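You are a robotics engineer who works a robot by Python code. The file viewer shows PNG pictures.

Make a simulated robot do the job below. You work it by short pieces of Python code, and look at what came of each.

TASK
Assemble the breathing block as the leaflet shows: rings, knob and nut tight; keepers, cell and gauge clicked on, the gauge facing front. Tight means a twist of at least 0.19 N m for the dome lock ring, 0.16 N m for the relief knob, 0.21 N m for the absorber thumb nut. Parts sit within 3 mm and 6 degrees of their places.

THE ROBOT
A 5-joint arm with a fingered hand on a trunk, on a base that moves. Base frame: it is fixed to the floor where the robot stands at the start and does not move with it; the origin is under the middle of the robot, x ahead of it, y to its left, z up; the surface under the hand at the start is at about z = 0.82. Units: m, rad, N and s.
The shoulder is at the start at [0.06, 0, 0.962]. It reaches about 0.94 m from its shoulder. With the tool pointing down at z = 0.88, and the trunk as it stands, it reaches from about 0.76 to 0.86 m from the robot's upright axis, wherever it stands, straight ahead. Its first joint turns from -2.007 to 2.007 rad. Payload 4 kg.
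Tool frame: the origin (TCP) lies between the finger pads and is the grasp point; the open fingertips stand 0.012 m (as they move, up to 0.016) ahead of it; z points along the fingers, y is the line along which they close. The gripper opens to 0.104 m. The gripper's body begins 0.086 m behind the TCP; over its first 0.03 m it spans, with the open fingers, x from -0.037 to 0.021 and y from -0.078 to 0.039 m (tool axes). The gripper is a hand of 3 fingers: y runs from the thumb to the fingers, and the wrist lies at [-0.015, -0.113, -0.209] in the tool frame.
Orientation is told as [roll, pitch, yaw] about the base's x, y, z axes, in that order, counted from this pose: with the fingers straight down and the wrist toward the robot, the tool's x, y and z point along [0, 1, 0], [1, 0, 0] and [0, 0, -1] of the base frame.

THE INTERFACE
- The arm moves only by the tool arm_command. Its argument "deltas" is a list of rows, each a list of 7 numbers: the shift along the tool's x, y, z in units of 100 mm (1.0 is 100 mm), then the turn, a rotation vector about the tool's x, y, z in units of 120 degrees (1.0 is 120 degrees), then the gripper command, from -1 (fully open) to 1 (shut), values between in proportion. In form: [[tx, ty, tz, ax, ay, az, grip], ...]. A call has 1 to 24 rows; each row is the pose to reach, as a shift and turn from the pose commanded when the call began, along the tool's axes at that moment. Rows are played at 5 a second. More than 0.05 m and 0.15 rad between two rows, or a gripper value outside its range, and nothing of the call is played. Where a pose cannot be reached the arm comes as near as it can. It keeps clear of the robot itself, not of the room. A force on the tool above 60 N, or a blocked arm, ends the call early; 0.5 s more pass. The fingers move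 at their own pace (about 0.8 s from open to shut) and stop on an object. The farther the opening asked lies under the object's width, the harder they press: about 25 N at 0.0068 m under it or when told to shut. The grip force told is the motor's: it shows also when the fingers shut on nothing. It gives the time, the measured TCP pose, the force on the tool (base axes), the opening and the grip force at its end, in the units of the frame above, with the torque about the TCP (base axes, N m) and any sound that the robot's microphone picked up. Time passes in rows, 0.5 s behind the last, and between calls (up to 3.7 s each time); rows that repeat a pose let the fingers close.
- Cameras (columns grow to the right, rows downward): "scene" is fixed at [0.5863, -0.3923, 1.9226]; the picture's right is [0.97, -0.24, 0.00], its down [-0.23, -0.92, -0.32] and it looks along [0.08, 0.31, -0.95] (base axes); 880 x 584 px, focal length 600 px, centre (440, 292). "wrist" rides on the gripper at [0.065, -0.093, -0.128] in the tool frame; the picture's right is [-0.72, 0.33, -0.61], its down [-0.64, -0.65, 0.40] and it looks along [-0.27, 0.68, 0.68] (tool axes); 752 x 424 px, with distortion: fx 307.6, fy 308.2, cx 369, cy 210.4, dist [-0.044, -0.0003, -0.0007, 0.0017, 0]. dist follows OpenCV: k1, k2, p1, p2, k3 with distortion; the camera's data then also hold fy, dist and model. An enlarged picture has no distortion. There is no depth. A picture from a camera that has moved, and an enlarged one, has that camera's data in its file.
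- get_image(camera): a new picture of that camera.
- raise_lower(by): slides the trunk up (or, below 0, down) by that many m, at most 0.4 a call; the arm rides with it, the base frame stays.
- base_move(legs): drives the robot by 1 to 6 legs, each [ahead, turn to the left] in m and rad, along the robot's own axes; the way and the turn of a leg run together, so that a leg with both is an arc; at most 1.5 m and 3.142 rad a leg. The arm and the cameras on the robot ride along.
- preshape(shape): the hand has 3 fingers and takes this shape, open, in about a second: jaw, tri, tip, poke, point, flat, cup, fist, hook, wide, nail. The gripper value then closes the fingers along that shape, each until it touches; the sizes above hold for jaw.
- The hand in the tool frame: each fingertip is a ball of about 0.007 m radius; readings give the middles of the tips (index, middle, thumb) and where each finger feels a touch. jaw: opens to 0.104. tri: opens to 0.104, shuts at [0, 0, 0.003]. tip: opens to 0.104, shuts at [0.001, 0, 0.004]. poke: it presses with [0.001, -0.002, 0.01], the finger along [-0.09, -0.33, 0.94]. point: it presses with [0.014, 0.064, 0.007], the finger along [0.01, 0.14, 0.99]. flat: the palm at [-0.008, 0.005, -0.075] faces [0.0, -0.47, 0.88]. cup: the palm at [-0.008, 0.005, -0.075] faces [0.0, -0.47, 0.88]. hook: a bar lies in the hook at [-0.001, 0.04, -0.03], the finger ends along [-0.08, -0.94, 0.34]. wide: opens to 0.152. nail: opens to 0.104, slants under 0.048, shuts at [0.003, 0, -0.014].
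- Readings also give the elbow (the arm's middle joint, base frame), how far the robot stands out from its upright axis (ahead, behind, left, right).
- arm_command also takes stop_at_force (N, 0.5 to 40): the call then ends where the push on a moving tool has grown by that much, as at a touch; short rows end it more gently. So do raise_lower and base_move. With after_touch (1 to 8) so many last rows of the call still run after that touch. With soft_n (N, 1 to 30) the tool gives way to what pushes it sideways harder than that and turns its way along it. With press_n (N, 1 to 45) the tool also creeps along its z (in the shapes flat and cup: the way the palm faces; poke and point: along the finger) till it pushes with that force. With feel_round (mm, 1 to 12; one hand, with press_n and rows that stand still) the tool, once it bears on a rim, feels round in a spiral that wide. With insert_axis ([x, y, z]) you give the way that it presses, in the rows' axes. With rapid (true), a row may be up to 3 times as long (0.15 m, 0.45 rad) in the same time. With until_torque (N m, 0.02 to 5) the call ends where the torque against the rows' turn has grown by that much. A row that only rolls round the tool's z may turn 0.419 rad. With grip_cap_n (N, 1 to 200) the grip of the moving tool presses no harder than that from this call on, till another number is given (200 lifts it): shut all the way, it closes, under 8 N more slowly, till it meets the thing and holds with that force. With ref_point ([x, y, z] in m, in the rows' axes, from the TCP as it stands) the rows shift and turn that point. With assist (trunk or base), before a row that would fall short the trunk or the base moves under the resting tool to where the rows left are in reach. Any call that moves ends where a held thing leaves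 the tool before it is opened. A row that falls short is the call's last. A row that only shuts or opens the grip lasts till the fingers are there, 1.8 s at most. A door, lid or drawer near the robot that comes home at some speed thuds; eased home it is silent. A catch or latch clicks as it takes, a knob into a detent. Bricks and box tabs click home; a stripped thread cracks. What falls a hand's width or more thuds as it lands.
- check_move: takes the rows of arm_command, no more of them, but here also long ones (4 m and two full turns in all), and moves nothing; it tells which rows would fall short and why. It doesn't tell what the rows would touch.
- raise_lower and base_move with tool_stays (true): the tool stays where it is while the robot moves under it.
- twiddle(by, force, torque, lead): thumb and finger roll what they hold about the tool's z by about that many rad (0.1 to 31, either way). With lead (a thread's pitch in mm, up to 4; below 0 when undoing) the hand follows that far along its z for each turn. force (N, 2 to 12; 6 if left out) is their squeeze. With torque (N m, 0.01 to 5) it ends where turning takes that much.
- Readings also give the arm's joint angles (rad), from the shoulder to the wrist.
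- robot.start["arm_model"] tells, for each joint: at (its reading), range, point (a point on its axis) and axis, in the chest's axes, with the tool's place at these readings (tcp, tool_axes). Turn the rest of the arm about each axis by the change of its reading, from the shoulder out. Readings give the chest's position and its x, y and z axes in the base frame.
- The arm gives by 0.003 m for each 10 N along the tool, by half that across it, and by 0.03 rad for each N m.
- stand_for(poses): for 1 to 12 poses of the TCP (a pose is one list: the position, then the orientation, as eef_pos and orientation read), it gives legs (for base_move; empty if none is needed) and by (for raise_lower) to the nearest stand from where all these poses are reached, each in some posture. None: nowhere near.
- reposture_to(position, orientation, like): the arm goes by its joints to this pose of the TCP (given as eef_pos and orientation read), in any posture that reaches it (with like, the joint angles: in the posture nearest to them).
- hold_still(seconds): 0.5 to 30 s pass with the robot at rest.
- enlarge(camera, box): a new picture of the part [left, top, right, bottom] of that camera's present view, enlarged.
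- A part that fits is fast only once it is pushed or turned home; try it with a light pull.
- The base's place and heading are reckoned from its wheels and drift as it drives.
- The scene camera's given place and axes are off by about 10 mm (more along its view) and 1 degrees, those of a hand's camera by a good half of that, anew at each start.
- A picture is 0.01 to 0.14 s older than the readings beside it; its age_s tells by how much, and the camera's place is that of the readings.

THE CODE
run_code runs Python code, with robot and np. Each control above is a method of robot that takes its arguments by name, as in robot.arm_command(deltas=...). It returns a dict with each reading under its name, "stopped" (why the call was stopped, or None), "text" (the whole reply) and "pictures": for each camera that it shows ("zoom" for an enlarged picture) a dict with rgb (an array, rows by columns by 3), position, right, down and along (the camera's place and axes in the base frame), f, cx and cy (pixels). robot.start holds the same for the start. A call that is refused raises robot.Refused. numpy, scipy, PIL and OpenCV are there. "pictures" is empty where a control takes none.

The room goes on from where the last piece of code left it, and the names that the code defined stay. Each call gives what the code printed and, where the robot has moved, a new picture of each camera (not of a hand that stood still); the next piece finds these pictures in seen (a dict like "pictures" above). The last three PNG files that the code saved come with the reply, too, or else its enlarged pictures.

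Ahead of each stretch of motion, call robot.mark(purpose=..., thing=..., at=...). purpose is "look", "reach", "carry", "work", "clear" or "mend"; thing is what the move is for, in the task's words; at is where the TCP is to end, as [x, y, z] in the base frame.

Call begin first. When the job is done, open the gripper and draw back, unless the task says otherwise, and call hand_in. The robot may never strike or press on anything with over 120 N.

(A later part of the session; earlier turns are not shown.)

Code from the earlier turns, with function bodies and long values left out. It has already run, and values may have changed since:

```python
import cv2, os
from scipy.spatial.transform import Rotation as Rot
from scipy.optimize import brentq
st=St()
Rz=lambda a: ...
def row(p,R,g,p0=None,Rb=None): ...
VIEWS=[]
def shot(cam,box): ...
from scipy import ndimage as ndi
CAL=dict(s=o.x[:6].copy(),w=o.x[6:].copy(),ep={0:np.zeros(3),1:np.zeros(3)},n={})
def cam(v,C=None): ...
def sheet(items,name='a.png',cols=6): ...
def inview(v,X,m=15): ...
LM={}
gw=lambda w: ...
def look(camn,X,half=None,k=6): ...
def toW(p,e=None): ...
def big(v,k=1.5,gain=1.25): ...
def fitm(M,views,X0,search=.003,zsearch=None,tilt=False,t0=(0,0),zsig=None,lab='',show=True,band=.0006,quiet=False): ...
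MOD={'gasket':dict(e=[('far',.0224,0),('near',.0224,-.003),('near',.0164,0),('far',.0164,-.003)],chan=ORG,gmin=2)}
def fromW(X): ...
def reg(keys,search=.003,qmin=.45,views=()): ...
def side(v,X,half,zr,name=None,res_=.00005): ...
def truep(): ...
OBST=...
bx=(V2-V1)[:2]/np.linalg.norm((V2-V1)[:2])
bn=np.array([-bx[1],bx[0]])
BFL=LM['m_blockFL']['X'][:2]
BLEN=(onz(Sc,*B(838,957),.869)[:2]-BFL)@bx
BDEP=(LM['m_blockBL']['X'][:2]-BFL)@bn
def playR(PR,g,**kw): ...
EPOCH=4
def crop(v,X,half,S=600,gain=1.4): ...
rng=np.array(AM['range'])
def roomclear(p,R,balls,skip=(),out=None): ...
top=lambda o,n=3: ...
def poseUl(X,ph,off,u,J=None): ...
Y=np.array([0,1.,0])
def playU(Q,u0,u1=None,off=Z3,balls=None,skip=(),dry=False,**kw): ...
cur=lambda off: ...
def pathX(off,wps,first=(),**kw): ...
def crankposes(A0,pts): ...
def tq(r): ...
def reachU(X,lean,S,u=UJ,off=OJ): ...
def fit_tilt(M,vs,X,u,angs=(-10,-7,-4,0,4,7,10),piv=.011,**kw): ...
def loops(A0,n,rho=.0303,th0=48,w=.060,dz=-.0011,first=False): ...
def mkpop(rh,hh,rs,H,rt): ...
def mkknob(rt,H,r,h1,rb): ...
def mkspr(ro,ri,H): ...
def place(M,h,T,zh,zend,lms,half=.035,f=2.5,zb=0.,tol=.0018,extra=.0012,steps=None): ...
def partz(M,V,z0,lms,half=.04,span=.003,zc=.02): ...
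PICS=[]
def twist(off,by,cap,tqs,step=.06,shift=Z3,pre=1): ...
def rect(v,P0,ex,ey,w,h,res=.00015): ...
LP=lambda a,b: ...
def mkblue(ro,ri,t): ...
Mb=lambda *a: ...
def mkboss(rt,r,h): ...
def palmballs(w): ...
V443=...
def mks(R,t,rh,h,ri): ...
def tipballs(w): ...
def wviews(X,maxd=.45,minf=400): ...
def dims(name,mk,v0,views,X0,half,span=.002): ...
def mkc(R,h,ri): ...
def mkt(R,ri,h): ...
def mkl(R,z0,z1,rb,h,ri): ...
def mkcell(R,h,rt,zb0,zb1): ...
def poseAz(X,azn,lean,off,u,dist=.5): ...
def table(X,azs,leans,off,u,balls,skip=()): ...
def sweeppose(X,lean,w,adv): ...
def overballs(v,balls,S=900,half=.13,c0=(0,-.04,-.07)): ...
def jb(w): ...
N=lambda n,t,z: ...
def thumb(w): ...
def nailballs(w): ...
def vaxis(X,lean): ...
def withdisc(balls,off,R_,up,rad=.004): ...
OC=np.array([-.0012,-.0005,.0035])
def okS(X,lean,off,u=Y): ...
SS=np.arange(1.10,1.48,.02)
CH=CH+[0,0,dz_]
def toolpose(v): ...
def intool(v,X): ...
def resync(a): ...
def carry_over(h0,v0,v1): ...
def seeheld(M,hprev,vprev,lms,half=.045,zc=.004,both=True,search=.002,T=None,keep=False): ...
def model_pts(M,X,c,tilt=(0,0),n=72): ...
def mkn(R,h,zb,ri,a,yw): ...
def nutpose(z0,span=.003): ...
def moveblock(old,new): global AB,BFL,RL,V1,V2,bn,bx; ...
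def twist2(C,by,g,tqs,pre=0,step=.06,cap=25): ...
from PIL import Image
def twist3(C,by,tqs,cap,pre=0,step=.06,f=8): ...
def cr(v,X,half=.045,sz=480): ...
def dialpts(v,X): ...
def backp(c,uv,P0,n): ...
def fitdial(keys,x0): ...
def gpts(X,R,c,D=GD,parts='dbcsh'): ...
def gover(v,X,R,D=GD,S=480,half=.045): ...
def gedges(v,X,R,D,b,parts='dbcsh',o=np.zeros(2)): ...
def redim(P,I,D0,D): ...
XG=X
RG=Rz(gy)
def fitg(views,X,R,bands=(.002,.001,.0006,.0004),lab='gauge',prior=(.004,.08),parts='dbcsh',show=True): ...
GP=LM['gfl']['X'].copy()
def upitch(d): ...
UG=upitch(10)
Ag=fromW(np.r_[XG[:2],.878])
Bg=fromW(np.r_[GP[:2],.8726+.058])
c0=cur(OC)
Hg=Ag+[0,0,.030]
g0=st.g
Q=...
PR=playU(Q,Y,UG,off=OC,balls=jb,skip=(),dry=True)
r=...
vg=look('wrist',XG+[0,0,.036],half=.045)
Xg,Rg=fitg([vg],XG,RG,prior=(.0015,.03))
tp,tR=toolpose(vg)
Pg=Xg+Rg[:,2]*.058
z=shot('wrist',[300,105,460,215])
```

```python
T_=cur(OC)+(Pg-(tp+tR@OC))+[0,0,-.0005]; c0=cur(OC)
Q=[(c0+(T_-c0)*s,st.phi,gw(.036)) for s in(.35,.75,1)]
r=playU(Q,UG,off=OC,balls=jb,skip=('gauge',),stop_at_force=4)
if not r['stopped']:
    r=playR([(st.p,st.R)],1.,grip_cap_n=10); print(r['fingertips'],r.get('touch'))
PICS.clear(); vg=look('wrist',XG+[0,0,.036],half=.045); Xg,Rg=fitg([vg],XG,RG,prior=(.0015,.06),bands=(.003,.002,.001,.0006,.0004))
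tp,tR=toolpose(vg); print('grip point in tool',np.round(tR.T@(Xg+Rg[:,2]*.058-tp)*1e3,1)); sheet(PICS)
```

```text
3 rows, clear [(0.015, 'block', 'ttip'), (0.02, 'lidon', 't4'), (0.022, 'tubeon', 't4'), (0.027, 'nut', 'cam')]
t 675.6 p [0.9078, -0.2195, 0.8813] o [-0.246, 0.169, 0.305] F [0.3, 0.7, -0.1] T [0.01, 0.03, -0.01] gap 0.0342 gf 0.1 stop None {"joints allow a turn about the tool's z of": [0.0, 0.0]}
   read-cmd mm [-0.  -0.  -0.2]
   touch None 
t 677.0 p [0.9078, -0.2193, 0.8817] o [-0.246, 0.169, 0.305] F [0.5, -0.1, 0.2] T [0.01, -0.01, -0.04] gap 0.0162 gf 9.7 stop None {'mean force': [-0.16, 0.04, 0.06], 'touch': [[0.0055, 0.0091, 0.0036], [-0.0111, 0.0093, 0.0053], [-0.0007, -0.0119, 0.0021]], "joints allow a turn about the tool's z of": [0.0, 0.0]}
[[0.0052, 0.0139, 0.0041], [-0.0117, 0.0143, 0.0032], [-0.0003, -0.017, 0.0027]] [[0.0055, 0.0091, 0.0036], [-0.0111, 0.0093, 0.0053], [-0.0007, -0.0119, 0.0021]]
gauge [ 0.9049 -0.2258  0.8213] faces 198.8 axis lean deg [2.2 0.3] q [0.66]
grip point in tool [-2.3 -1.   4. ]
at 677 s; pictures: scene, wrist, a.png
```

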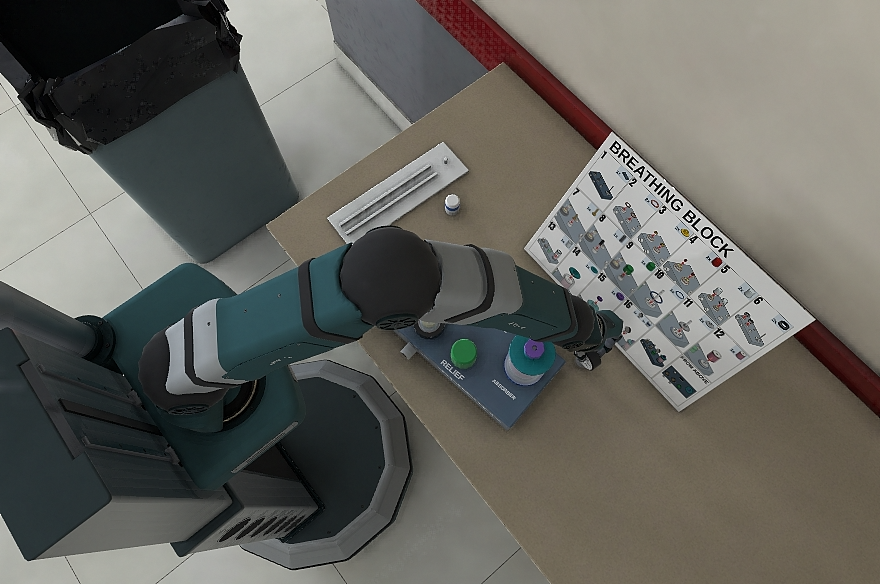

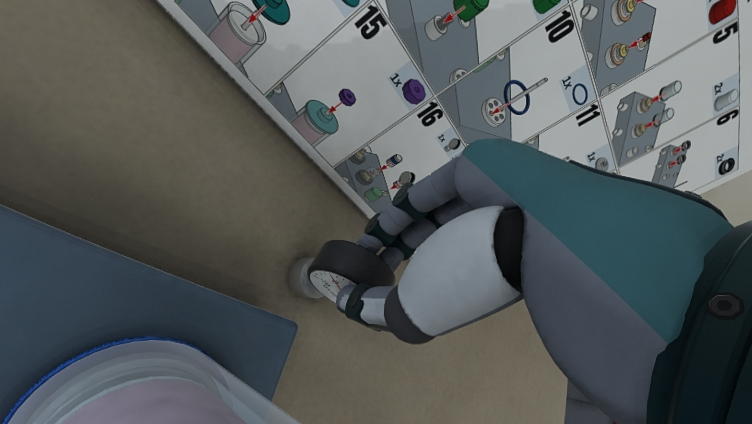

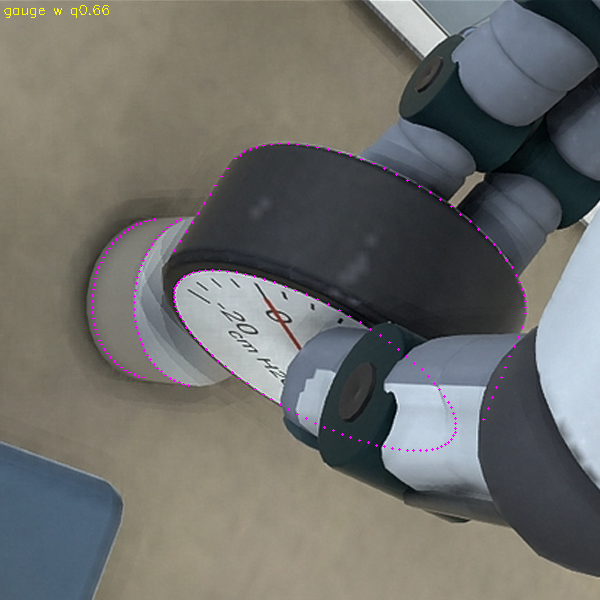

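```python
def heldframe(v,X,R):
    tp,tR=toolpose(v); return tR.T@(X-tp),tR.T@R
def uprightlean(X,off,Rt):
    u=-Rt[:,0]
    def f(l):
        R=poseUl(X,l,off,u)[1]@Rt; return R[2,1]
    return brentq(f,-.7,.5),u
OG,Rt=heldframe(vg,Xg,Rg)
def gballs(w=None):
    B=[('gsock',tuple(OG+Rt@np.array([.009*np.cos(a),.009*np.sin(a),.004])),.005) for a in np.arange(8)*np.pi/4]
    B+=[('gcase',tuple(OG+Rt@np.array([0,.014*np.cos(a),.046+.014*np.sin(a)])),.014) for a in np.arange(8)*np.pi/4]
    return jb(.018)+B
Hp=fromW(np.r_[GP[:2],.8935]); lg,ug=uprightlean(Hp,OG,Rt); p,R,psi=poseUl(Hp,lg,OG,ug); print(np.degrees(lg),np.degrees(psi+CAL['ep'][EPOCH][2]),np.round(ug,3),np.round(OG*1e3,1))
c0=cur(OG); mid=N(.745,-.45,.915)
Q=pathX(OG,[(c0+[0,0,.085],np.degrees(lg),1.),(mid,None,1.),(Hp+[0,0,.02],None,1.),(Hp,None,1.)],first=(.004,.012),vmax=.034)
PR=playU(Q,UG,ug,off=OG,balls=gballs,skip=('gauge','table'),dry=True)
for (p,R),q in zip(PR,Q): print(np.round(q[0],3),round(np.degrees(q[1]),1),top(roomclear(p,R,gballs(),('gauge','table')),2))
print(np.round((PR[0][0]-st.p)*1e3,1))
```

```text
-14.338117368569815 34.12337171864761 [-0.002  0.991 -0.133] [12.1  6.5 59.7]
14 rows, clear [(0.006, 'gport', 'gsock'), (0.02, 'lidon', 't4'), (0.022, 'block', 'ttip'), (0.022, 'tubeon', 't4')]
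[ 0.905 -0.223  0.825] -14.0 [(0.02, 'lidon', 't4'), (0.022, 'block', 'ttip')]
[ 0.905 -0.223  0.833] -14.0 [(0.021, 'lidon', 't4'), (0.023, 'block', 'gcase')]
[ 0.905 -0.223  0.847] -14.1 [(0.026, 'block', 'gcase'), (0.026, 'lidon', 't4')]
[ 0.905 -0.222  0.877] -14.2 [(0.027, 'block', 'gsock'), (0.039, 'lidon', 't3')]
[ 0.9   -0.209  0.901] -14.3 [(0.039, 'block', 'gsock'), (0.043, 'lidon', 't2')]
[ 0.89  -0.182  0.909] -14.3 [(0.04, 'lidon', 't2'), (0.044, 'tubeon', 't2')]
[ 0.879 -0.154  0.911] -14.3 [(0.045, 'lidon', 't2'), (0.048, 'tubeon', 't2')]
[ 0.866 -0.128  0.913] -14.3 [(0.054, 'lidon', 't2'), (0.058, 'tubeon', 't2')]
[ 0.844 -0.109  0.914] -14.3 [(0.055, 'block', 'gsock'), (0.059, 'lidon', 'gcase')]
[ 0.816 -0.1    0.914] -14.3 [(0.046, 'block', 'gsock'), (0.054, 'lidon', 'gcase')]
[ 0.787 -0.094  0.914] -14.3 [(0.04, 'gport', 'gsock'), (0.043, 'block', 'gsock')]
[ 0.758 -0.088  0.912] -14.3 [(0.025, 'gport', 'gsock'), (0.041, 'block', 'gsock')]
[ 0.741 -0.085  0.904] -14.3 [(0.016, 'gport', 'gsock'), (0.033, 'block', 'gsock')]
[ 0.74  -0.084  0.894] -14.3 [(0.006, 'gport', 'gsock'), (0.022, 'block', 'gsock')]
[0. 0. 4.]
at 677 s; pictures: none, as the robot has not moved
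```

```python
robot.mark(purpose='carry',thing='gauge',at=[float(GP[0]),float(GP[1]),.934])
Hp=fromW(np.r_[GP[:2],.895])
Q=pathX(OG,[(c0+[0,0,.085],np.degrees(lg),1.),(mid,None,1.),(Hp+[0,0,.02],None,1.),(Hp,None,1.)],first=(.004,.012),vmax=.034)
r=playU(Q,UG,ug,off=OG,balls=gballs,skip=('gauge','table'),grip_cap_n=15); print(r['fingertips'])
def seegauge(lms=('gfl','cellport','cellfl','kp1','kp2','lidon'),scene=True):
    global OG,Rt
    PICS.clear(); reg(list(lms)); PICS.clear()
    v=look('wrist',toW(truep()+st.Rm@(OG+Rt[:,2]*.03))[0],half=.05); tp,tR=toolpose(v)
    X,R=fitg([v],tp+tR@OG,tR@Rt,prior=(.001,.04),bands=(.002,.001,.0006,.0004)); OG,Rt=heldframe(v,X,R)
    print('  socket off the port mm',np.round((X-GP)*1e3,2),'in tool',np.round(OG*1e3,1)); 
    if scene: vs=look('scene',X+[0,0,.03]); PICS.append(('scene',gover(vs,X,R,S=600)))
    sheet(PICS); return X,R,v
Xg,Rg,vg=seegauge()
```

```text
14 rows, clear [(0.007, 'gport', 'gsock'), (0.02, 'lidon', 't4'), (0.022, 'block', 'ttip'), (0.022, 'tubeon', 't4')]
t 680.3 p [0.7383, -0.0822, 0.9577] o [-0.247, 0.132, 0.57] F [-0.6, -0.3, -0.3] T [0.04, 0.01, -0.01] gap 0.0141 gf 15.3 stop None {'touch': [[0.0066, 0.0092, 0.0046], [-0.0108, 0.0091, 0.0056], [-0.0003, -0.0114, 0.0018]], "joints allow a turn about the tool's z of": [0.0, 0.0]}
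   read-cmd mm [-1.1 -1.2  1.6]
   touch [[0.0066, 0.0092, 0.0046], [-0.0108, 0.0091, 0.0056], [-0.0003, -0.0114, 0.0018]] 
[[0.007, 0.0129, 0.0049], [-0.0117, 0.0143, 0.0032], [-0.0003, -0.017, 0.0027]]
reg [ 1.5  0.5  0.6  0.8 -0.1 -4.2] [('gfl', np.float64(0.06)), ('cellport', np.float64(0.08)), ('cellfl', np.float64(0.04)), ('kp2', np.float64(0.03))]
  true-cmd mm [ 0.4 -0.7  2.2]
gauge [ 0.7377 -0.0871  0.8955] faces 213.9 axis lean deg [2.1 0.8] q [0.64]
  socket off the port mm [-2.54 -0.89 22.93] in tool [12.4  4.2 59.9]
at 680 s; pictures: scene, wrist, a.png
```

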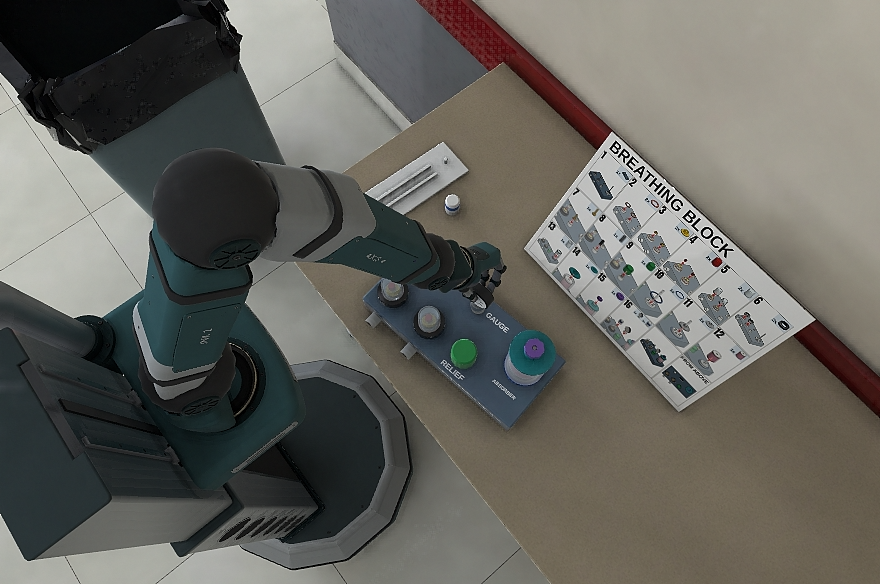

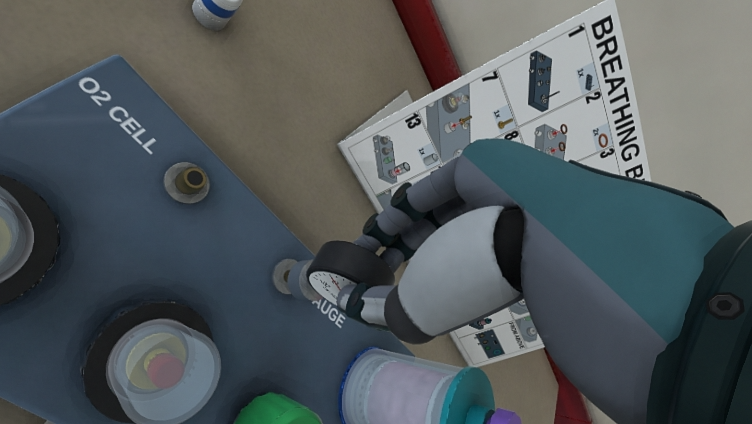

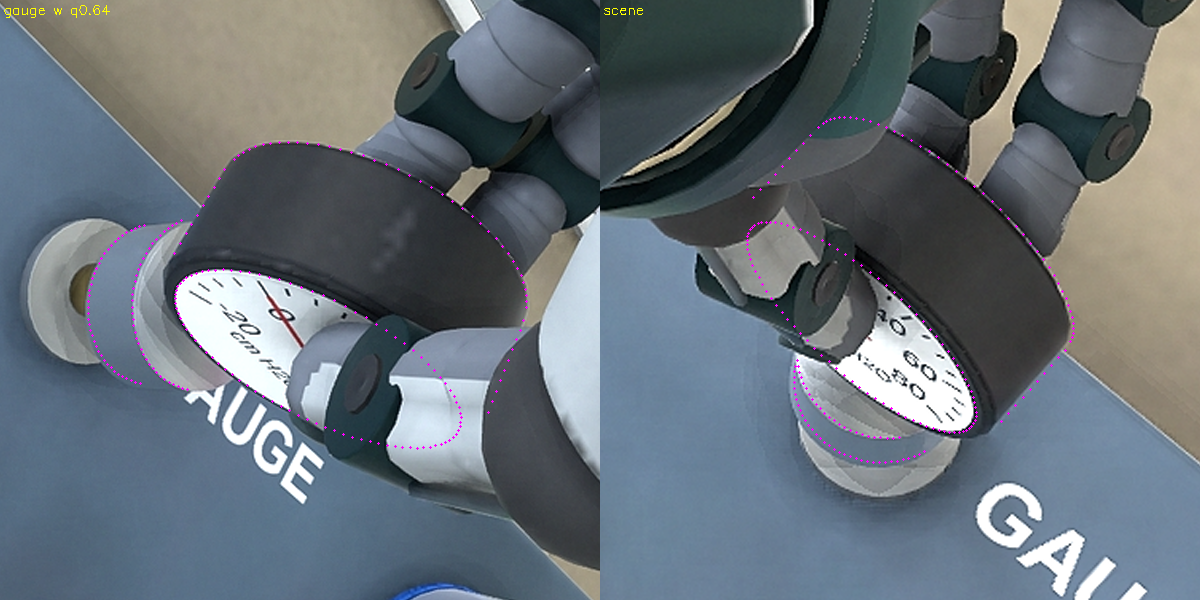

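```python
PICS.clear(); vs=look('scene',Xg+[0,0,.03]); X2,R2=fitg([vg,vs],Xg,Rg,prior=(.002,.04),bands=(.001,.0006,.0004)); print(np.round((X2-GP)*1e3,2))
m=fitm(MOD['c_gfl'],[vg],GP,search=.002,lab='gfl w'); m=fitm(MOD['c_gfl'],[vs],GP,search=.002,lab='gfl s')
for k in('kp1','kp2','lidon'):
    v=look('scene',LM[k]['X']); m=fitm(MOD[LM[k]['M']],[v],LM[k]['X'],search=.003,lab=k,show=False); print('   ',np.round((m['X']-LM[k]['X'])*1e3,1))
sheet(PICS[:2]); sheet(PICS[2:],'b.png')
# block's front top edge from the scene camera
b3=np.r_[bx[:2],0]; n3=np.r_[bn[:2],0]; B0=np.r_[BFL[:2],.870]; pts=[]
for a in(.16,.20,.24,.28):
    if a>BLEN-.01: continue
    v=look('scene',B0+a*b3); im=rect(v,B0+(a-.012)*b3-.006*n3,b3,n3,.024,.012,res=.0001).astype(float).mean(1); g=np.linalg.norm(np.gradient(ndi.gaussian_filter1d(im,2,axis=0),axis=0),axis=1); pts.append((a,g.argmax()*.1-6))
print(BLEN,BDEP,pts)
```

```text
gauge [ 0.7376 -0.0878  0.8962] faces 213.9 axis lean deg [1.5 1.8] q [0.66, 0.67]
[-2.61 -1.59 23.56]
gfl w [ 0.7402 -0.086   0.8726] tilt deg [-0. -0.] q [0.69]
gfl s [ 0.7396 -0.0859  0.8726] tilt deg [-0.  0.] q [0.62]
kp1 [ 0.5951 -0.0193  0.9186] tilt deg [-0. -0.] q [0.52]
    [-0.9 -0.4  0. ]
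kp2 [ 0.644  -0.0944  0.9186] tilt deg [-0.  0.] q [0.63]
    [-0.6  0.1  0. ]
lidon [ 0.7891 -0.2129  0.959 ] tilt deg [ 0. -0.] q [0.35]
    [ 0.2 -0.   0. ]
0.35493557490429317 0.1568699231545114 [(0.16, np.float64(-3.8)), (0.2, np.float64(2.0)), (0.24, np.float64(-5.2)), (0.28, np.float64(-5.2))]
at 680 s; pictures: a.png, b.png
```

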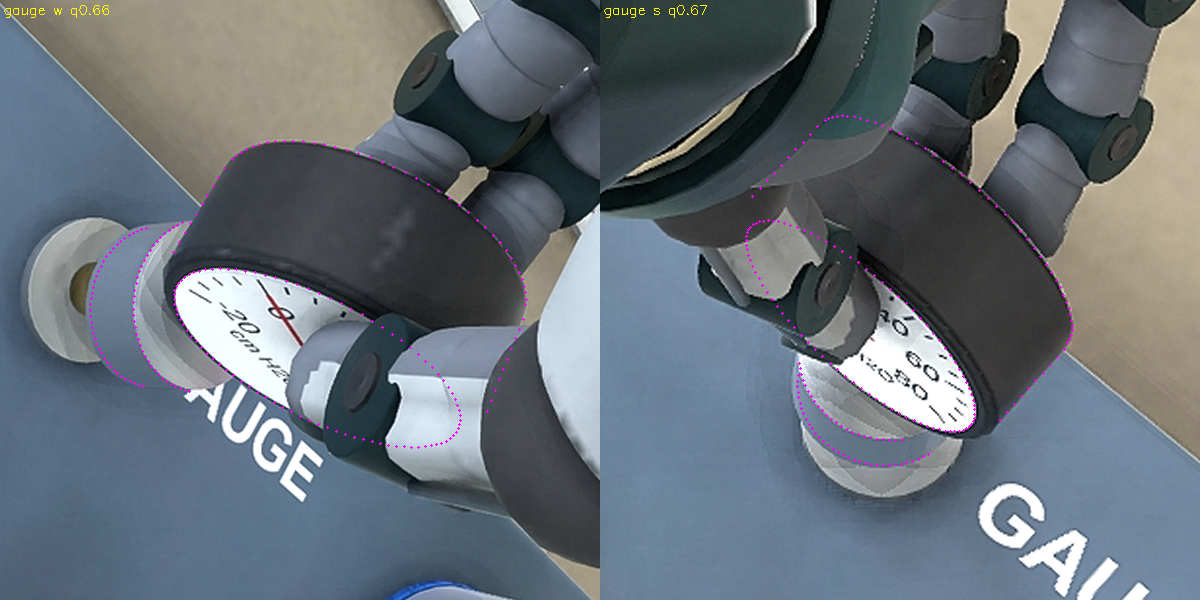

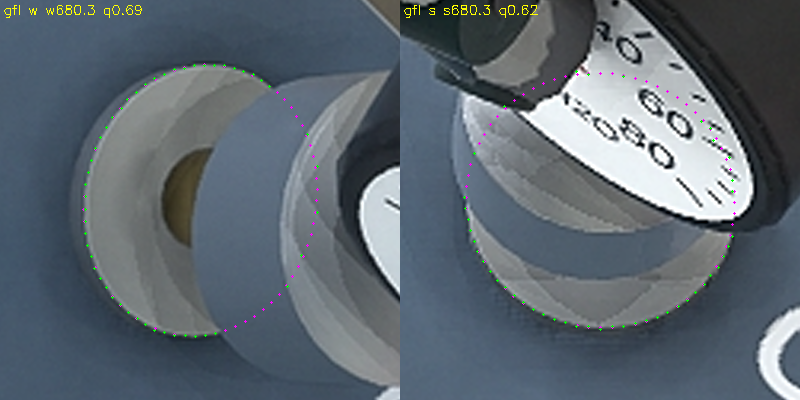

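```python
def edgeline(b,z,As,camn='scene',w=.005):
    out=[]
    for a in As:
        P=np.r_[BFL[:2],z]+a*b3+b*n3; v=look(camn,P,half=None if camn=='scene' else .03)
        if v is None: continue
        im=rect(v,P-.008*b3-w*n3,b3,n3,.016,2*w,res=.0001).astype(float).mean(1); g=np.linalg.norm(np.gradient(ndi.gaussian_filter1d(im,2,axis=0),axis=0),axis=1); out.append((a,round(g.argmax()*.1-w*1e3,1),round(g.max(),1)))
    o=np.array(out); print(camn,b,z,out,'turn deg',np.round(np.degrees(np.polyfit(o[:,0],o[:,1]/1e3,1)[0]),2))
edgeline(0,.82,[.03,.075,.16,.2,.25,.3,.34])
edgeline(BDEP,.87,[.2,.23,.26,.335,.345])
edgeline(BDEP,.87,[.02,.04,.06,.09,.12,.14],'wrist')
print(np.degrees(np.arctan2(bn[1],bn[0])),np.degrees(np.arctan2(bx[1],bx[0])))
```

```text
scene 0 0.82 [(0.03, np.float64(3.0), np.float64(9.2)), (0.075, np.float64(-1.9), np.float64(10.2)), (0.16, np.float64(2.0), np.float64(10.9)), (0.2, np.float64(3.0), np.float64(23.3)), (0.25, np.float64(3.0), np.float64(18.2)), (0.3, np.float64(1.2), np.float64(25.1)), (0.34, np.float64(-2.0), np.float64(7.0))] turn deg -0.23
scene 0.1568699231545114 0.87 [(0.2, np.float64(-1.6), np.float64(13.1)), (0.23, np.float64(-1.6), np.float64(12.8)), (0.26, np.float64(-1.6), np.float64(13.0)), (0.335, np.float64(-1.6), np.float64(5.9)), (0.345, np.float64(-1.6), np.float64(5.2))] turn deg -0.0
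wrist 0.1568699231545114 0.87 [(0.02, np.float64(-1.6), np.float64(8.9)), (0.04, np.float64(-1.7), np.float64(9.5)), (0.06, np.float64(-1.3), np.float64(8.9)), (0.09, np.float64(-1.4), np.float64(10.9)), (0.12, np.float64(-1.5), np.float64(10.2)), (0.14, np.float64(-1.6), np.float64(12.8))] turn deg 0.03
33.07727190157238 -56.922728098427626
at 680 s; pictures: 2601_zoom.png, 2603_zoom.png, 2605_zoom.png
```

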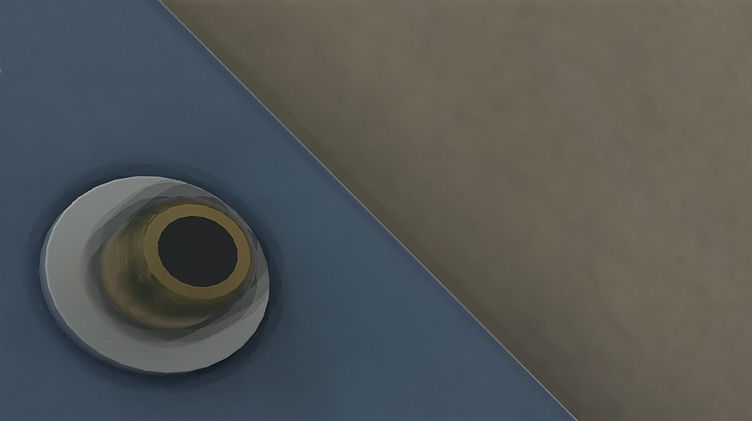

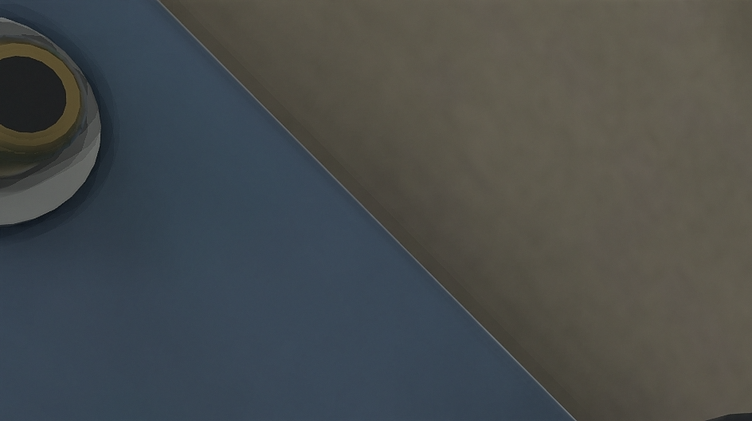

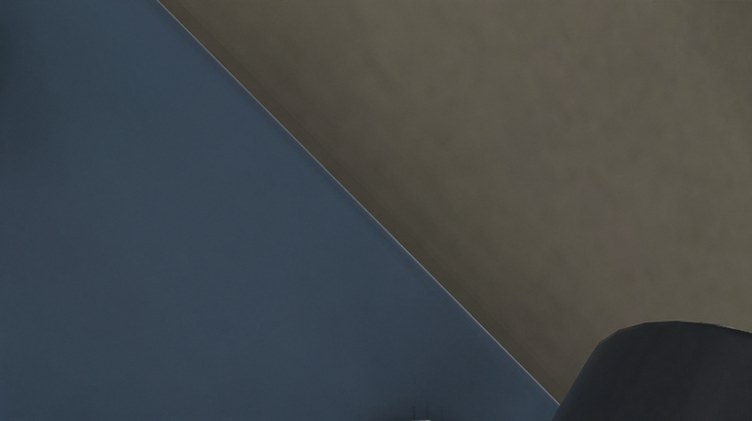

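```python
GP=np.array([.7399,-.0860,.8726])
Xa=(Xg+X2)/2; Ra=Rot.from_matrix(np.array([Rg,R2])).mean().as_matrix(); OG,Rt=heldframe(vg,Xa,Ra)
c0=cur(OG); T_=c0+Rz(-CAL['ep'][EPOCH][2])@(np.r_[GP[:2],.889]-Xa); u0=ug.copy(); lg,ug=uprightlean(T_,OG,Rt)
print(np.degrees(lg),np.degrees(poseUl(T_,lg,OG,ug)[2]+CAL['ep'][EPOCH][2]),np.round((T_-c0)*1e3,1))
Q=[(c0+(T_-c0)*[a,a,b],st.phi+(lg-st.phi)*a,1.) for a,b in((.6,.3),(1,.7),(1,1))]
r=playU(Q,u0,ug,off=OG,stop_at_force=3)
Xg,Rg,vg=seegauge()
vs=look('scene',Xg+[0,0,.03]); X2,R2=fitg([vg,vs],Xg,Rg,prior=(.002,.04),bands=(.001,.0006,.0004),show=False); print(np.round((X2-GP)*1e3,2))
```

```text
-13.959089919974588 32.4980799044349 [ 2.2  1.4 -6.9]
t 681.4 p [0.7403, -0.081, 0.9507] o [-0.246, 0.092, 0.541] F [-0.4, 0.2, -0.1] T [0.02, -0.02, -0.01] gap 0.0141 gf 15.1 stop None {'touch': [[0.0062, 0.0091, 0.0043], [-0.0109, 0.0093, 0.0046], [0.0007, -0.0116, 0.0024]], "joints allow a turn about the tool's z of": [0.0, 0.0]}
   read-cmd mm [0.3 0.1 1.3]
   touch [[0.0062, 0.0091, 0.0043], [-0.0109, 0.0093, 0.0046], [0.0007, -0.0116, 0.0024]] 
reg [ 1.1 -0.3  0.5  0.9  0.2 -4.1] [('gfl', np.float64(0.08)), ('cellport', np.float64(0.08)), ('cellfl', np.float64(0.05)), ('kp2', np.float64(0.03))]
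  true-cmd mm [ 1.4 -0.2  1.8]
gauge [ 0.7408 -0.0859  0.8891] faces 212.2 axis lean deg [ 0.4 -0.6] q [0.63]
  socket off the port mm [ 0.92  0.12 16.54] in tool [12.4  4.3 60.1]
gauge [ 0.7402 -0.0857  0.8899] faces 212.1 axis lean deg [ 0.4 -0.6] q [0.66, 0.6]
[ 0.3   0.26 17.34]
at 681 s; pictures: scene, wrist, a.png
```

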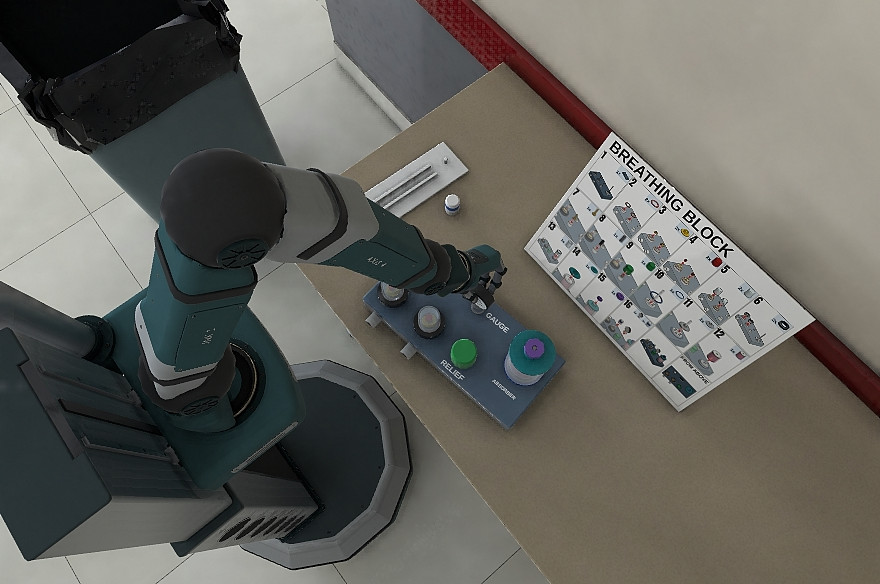

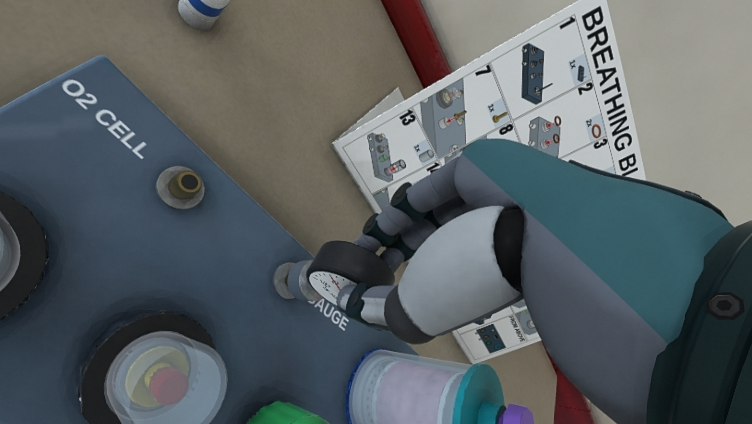

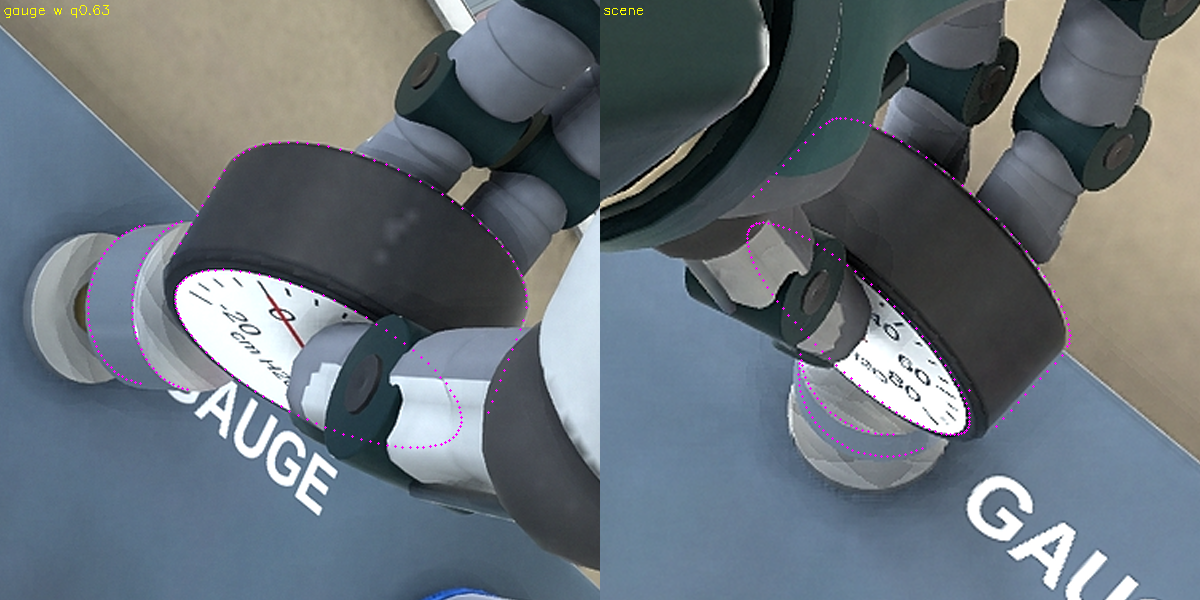

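```python
robot.mark(purpose='work',thing='gauge',at=[float(GP[0]),float(GP[1]),.934])
c0=cur(OG); d=np.array([-.0005,-.0002,0]); l1=st.phi-np.radians(.6)
Q=[(c0+d+[0,0,-z],l1,1.) for z in(.0012,.0035,.006,.009,.012,.0145,.0165,.018)]
r=playU(Q,ug,off=OG,stop_at_force=4); print(r['fingertips'],r.get('heard'))
Xg,Rg,vg=seegauge()
```

```text
t 683.5 p [0.7378, -0.0799, 0.9363] o [-0.254, 0.093, 0.554] F [0.8, 0.1, -1.5] T [0.02, 0.03, -0.02] gap 0.0141 gf 15.2 stop stopped in row 8: the force on the tool changed by as much as was asked; the commanded pose now lies on the row's line, as far along as the tool got {'touch': [[0.0056, 0.0089, 0.0044], [-0.0113, 0.0098, 0.0045], [0.0, -0.0121, 0.0011]], "joints allow a turn about the tool's z of": [0.0, 0.0], 'heard': 'snap', 'stopped in row 8': "the force on the tool changed by as much as was asked; the commanded pose now lies on the row's line, as far along as the tool got"}
   touch [[0.0056, 0.0089, 0.0044], [-0.0113, 0.0098, 0.0045], [0.0, -0.0121, 0.0011]] snap
[[0.0058, 0.0128, 0.004], [-0.0124, 0.0133, 0.0043], [-0.0003, -0.017, 0.0027]] snap
reg [ 0.5 -0.6 -0.  -0.8 -1.  -2.3] [('gfl', np.float64(1.36)), ('cellport', np.float64(0.02)), ('cellfl', np.float64(0.02)), ('kp2', np.float64(0.08))]
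  true-cmd mm [ 0.5 -0.6 -0. ]
gauge [ 0.7406 -0.0862  0.874 ] faces 211.8 axis lean deg [-0.1  0.4] q [0.76]
  socket off the port mm [ 0.69 -0.23  1.4 ] in tool [11.6  4.  60. ]
at 684 s; pictures: scene, wrist, a.png
```

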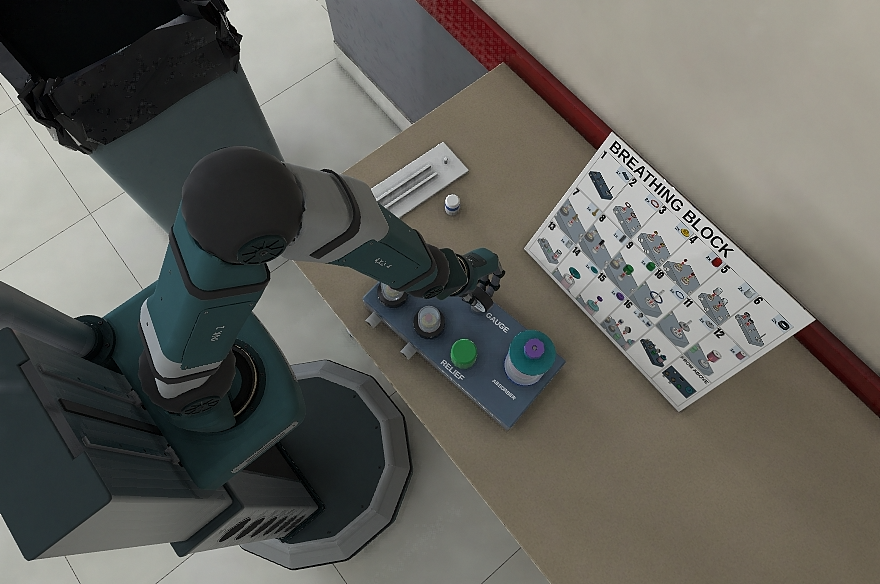

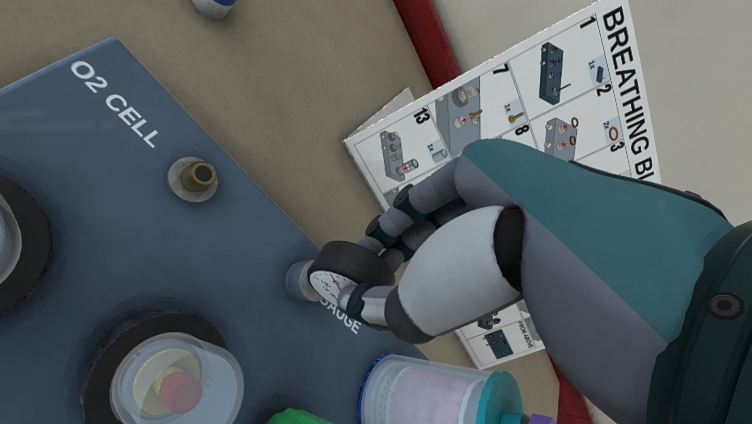

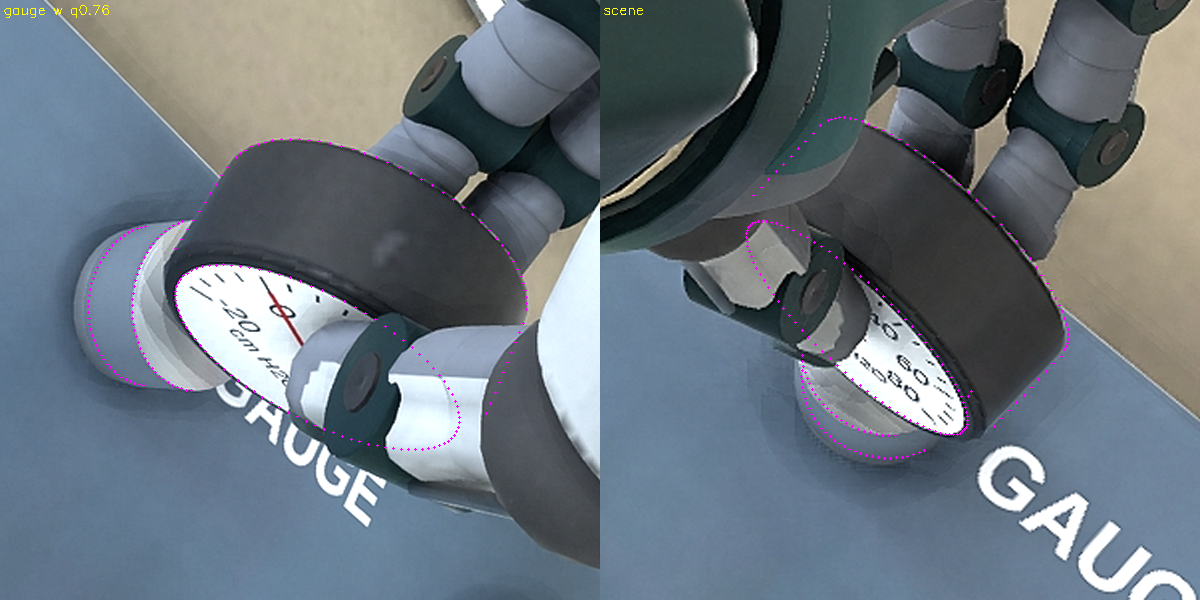

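```python
zs=Xg[2]; p_seat=st.p.copy()
r=playR([(st.p+[0,0,z],st.R) for z in(.001,.002,.003)],1.,stop_at_force=3.5); print(r.get('heard'))
Xg2,Rg2,vg=seegauge(('cellport','cellfl','kp1','kp2')); print('rose mm',round((Xg2[2]-zs)*1e3,1))
```

```text
t 684.6 p [0.7377, -0.0801, 0.9363] o [-0.256, 0.091, 0.554] F [0.3, 0.3, -0.3] T [0.02, -0.02, -0.01] gap 0.0154 gf 15.1 stop stopped in row 3: the force on the tool changed by as much as was asked; the commanded pose now lies on the row's line, as far along as the tool got {'touch': [[0.0047, 0.0087, 0.0046], [-0.0108, 0.0089, 0.0047], [-0.0004, -0.0109, 0.0008]], "joints allow a turn about the tool's z of": [0.0, 0.0], 'stopped in row 3': "the force on the tool changed by as much as was asked; the commanded pose now lies on the row's line, as far along as the tool got"}
None
reg [ 0.6 -0.5 -0.2 -0.1 -0.9 -1.7] [('cellport', np.float64(0.05)), ('cellfl', np.float64(0.03)), ('kp2', np.float64(0.06))]
  true-cmd mm [ 0.6 -0.5 -0.2]
gauge [ 0.7407 -0.0862  0.8738] faces 212.0 axis lean deg [0.  0.5] q [0.76]
  socket off the port mm [ 0.81 -0.23  1.22] in tool [11.7  4.1 60. ]
rose mm -0.2
at 685 s; pictures: scene, wrist, a.png
```

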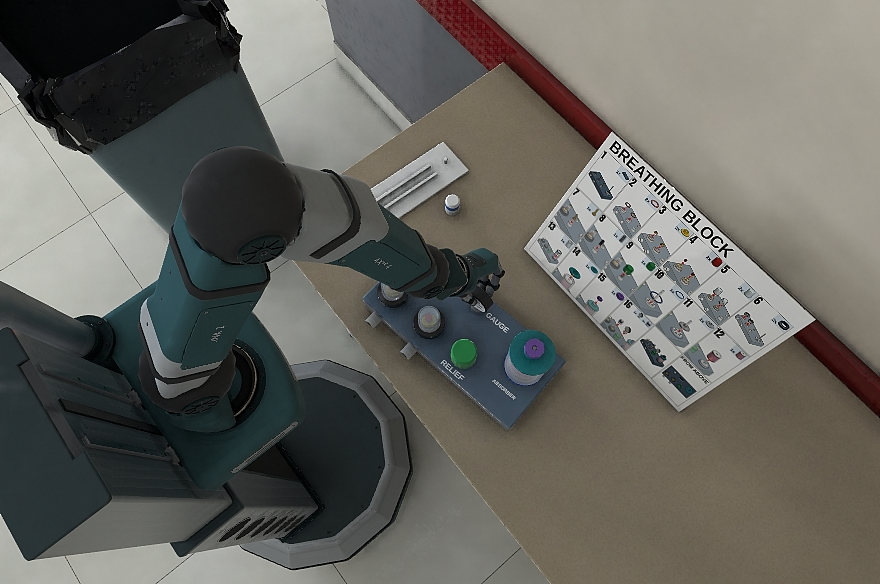

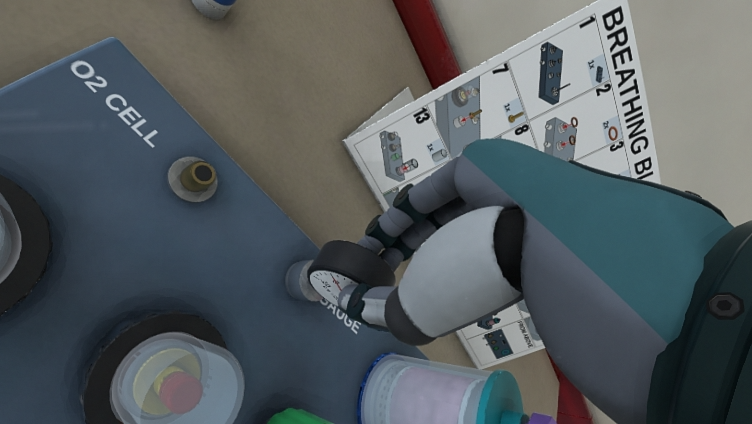

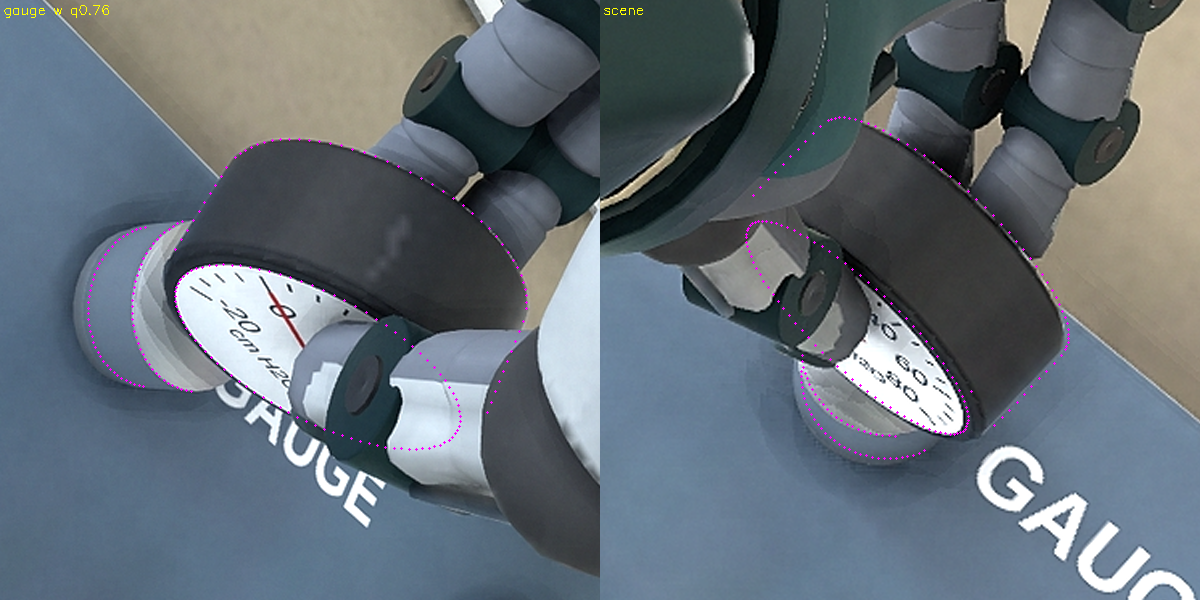

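```python
OBST['gauge']=(np.r_[GP[:2],.919],.027,.944); XGon=Xg2.copy(); RGon=Rg2.copy()
C0=np.array([.7571,.1494,.82]); vcs=look('scene',C0+[0,0,.02]); vcw=look('wrist',C0+[0,0,.02],half=.035)
CV=[vcs,V443['cell'],VIEWS[368],VIEWS[362]]+([vcw] if vcw is not None else [])
# any other stored view that shows the cell large
cand=[]
for i,v in enumerate(VIEWS):
    try:
        c=cam(v); d=(C0-c['position'])@c['along']
        if v['cam']=='wrist' and d>0 and inview(v,C0,15) and inview(v,C0+[0,0,.045],15): cand.append((round(c['f']/d),i,v['t']))
    except Exception: pass
print(sorted(cand)[::-1][:12])
Image.fromarray(np.hstack([side(v,C0,.02,(.812,.868),res_=.0001) for v in CV[2:]]+[cv2.resize(crop(vcs,C0+[0,0,.02],.03),(560,560))[:side(CV[2],C0,.02,(.812,.868),res_=.0001).shape[0]]] if side(CV[2],C0,.02,(.812,.868),res_=.0001).shape[0]<=560 else [side(v,C0,.02,(.812,.868),res_=.0001) for v in CV[2:]])).save('a.png')
sheet([(str(v['t']),crop(v,C0+[0,0,.02],.03,390)) for v in CV],'b.png')
```

```text
[(6629, 252, 166.0), (5561, 368, 210.4), (4665, 362, 205.3), (4322, 381, 222.1), (3860, 450, 297.9), (3838, 456, 297.9), (3796, 175, 96.5), (3743, 189, 107.4), (3596, 191, 107.4), (2916, 24, 15.6), (2033, 53, 34.9), (1724, 13, 11.6)]
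at 685 s; pictures: a.png, b.png
```

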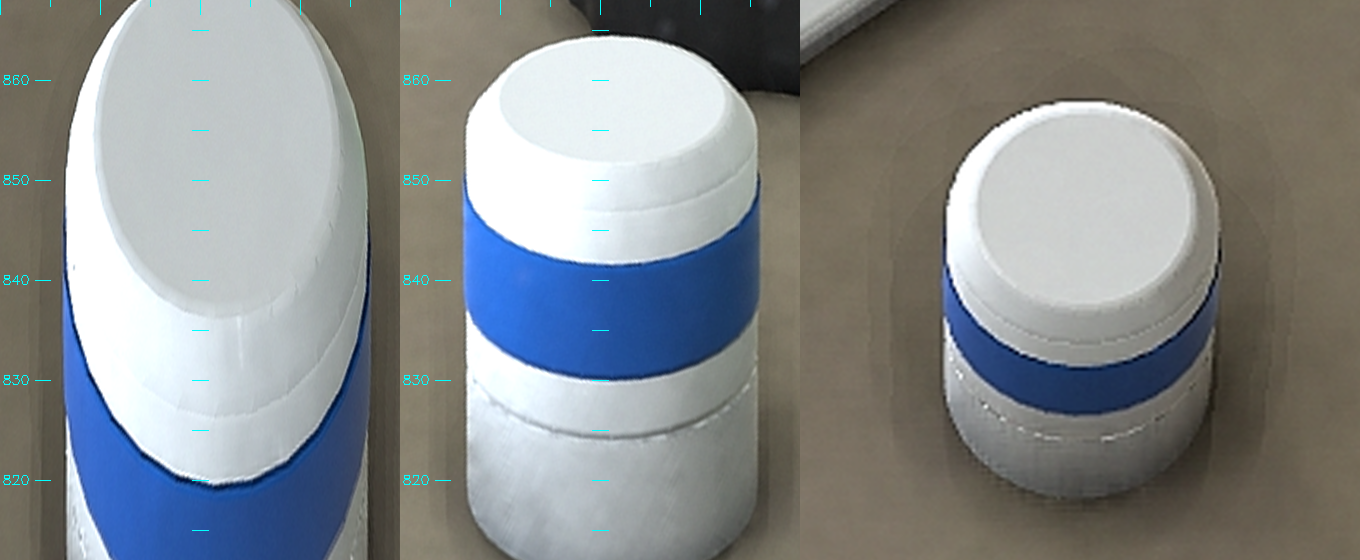

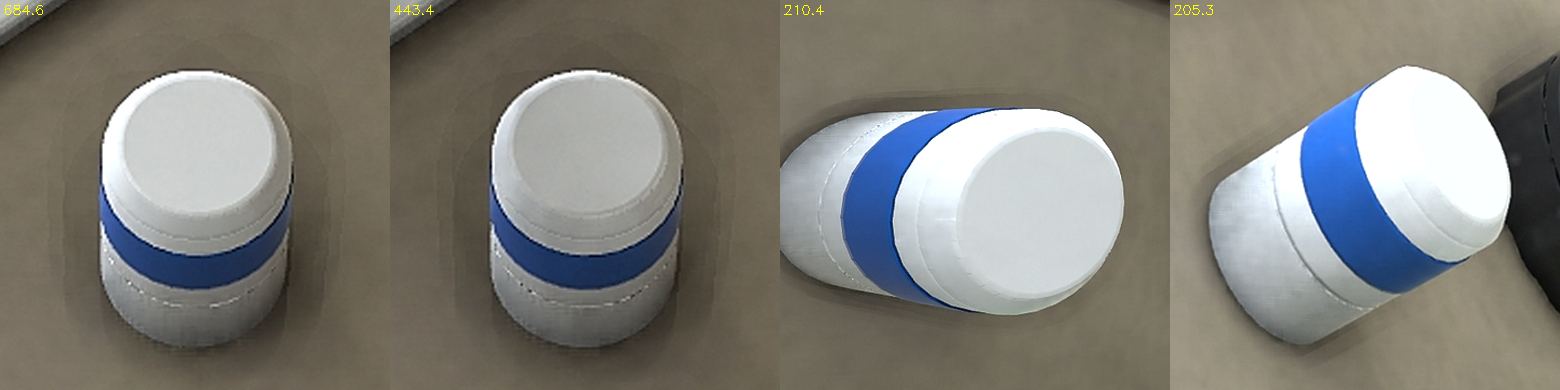

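```python
def mkcell2(R,h,rt,zb0,zb1,rb): return dict(e=[('all',rt,h),('near',R+.0002,zb0),('near',R+.0002,zb1),('side',R,.002,.032),('near',rb,0)],gmin=.6)
PICS.clear(); CV=[vcs,VIEWS[368],VIEWS[362],VIEWS[252]]
MOD['cell']=mkcell2(.0144,.0385,.0112,.018,.029,.014)
m=fitm(MOD['cell'],CV,C0,search=.004,zsearch=0,zsig=1e-4,lab='cell',show=False)
w,Xc=dims('cell',mkcell2,np.array([.0144,.0385,.0112,.018,.029,.014]),CV,m['X'],.03); print(np.round(np.array(w)*1e3,1),Xc)
mc=fitm(MOD['cell'],[vcs],np.r_[Xc[:2],.82],search=.002,lab='scene',show=False)
sheet(PICS,cols=4)
```

```text
cell [0.757  0.1483 0.8205] tilt deg [-0.  0.] q [0.48 0.25 0.3  0.27]
dims mm [14.4  37.7  11.67 18.17 29.57 14.7 ] [array([0.7569, 0.1485, 0.8205]), array([0.7572, 0.1478, 0.8205]), array([0.758 , 0.1486, 0.8205]), array([0.7571, 0.1483, 0.8205])]
cell [0.7568 0.1479 0.8213] tilt deg [-0. -0.] q [0.72 0.59 0.66 0.17]
[14.4 37.7 11.7 18.2 29.6 14.7] [0.7568 0.1479 0.8213]
scene [0.7569 0.1487 0.82  ] tilt deg [0. 0.] q [0.73]
at 685 s; pictures: a.png
```

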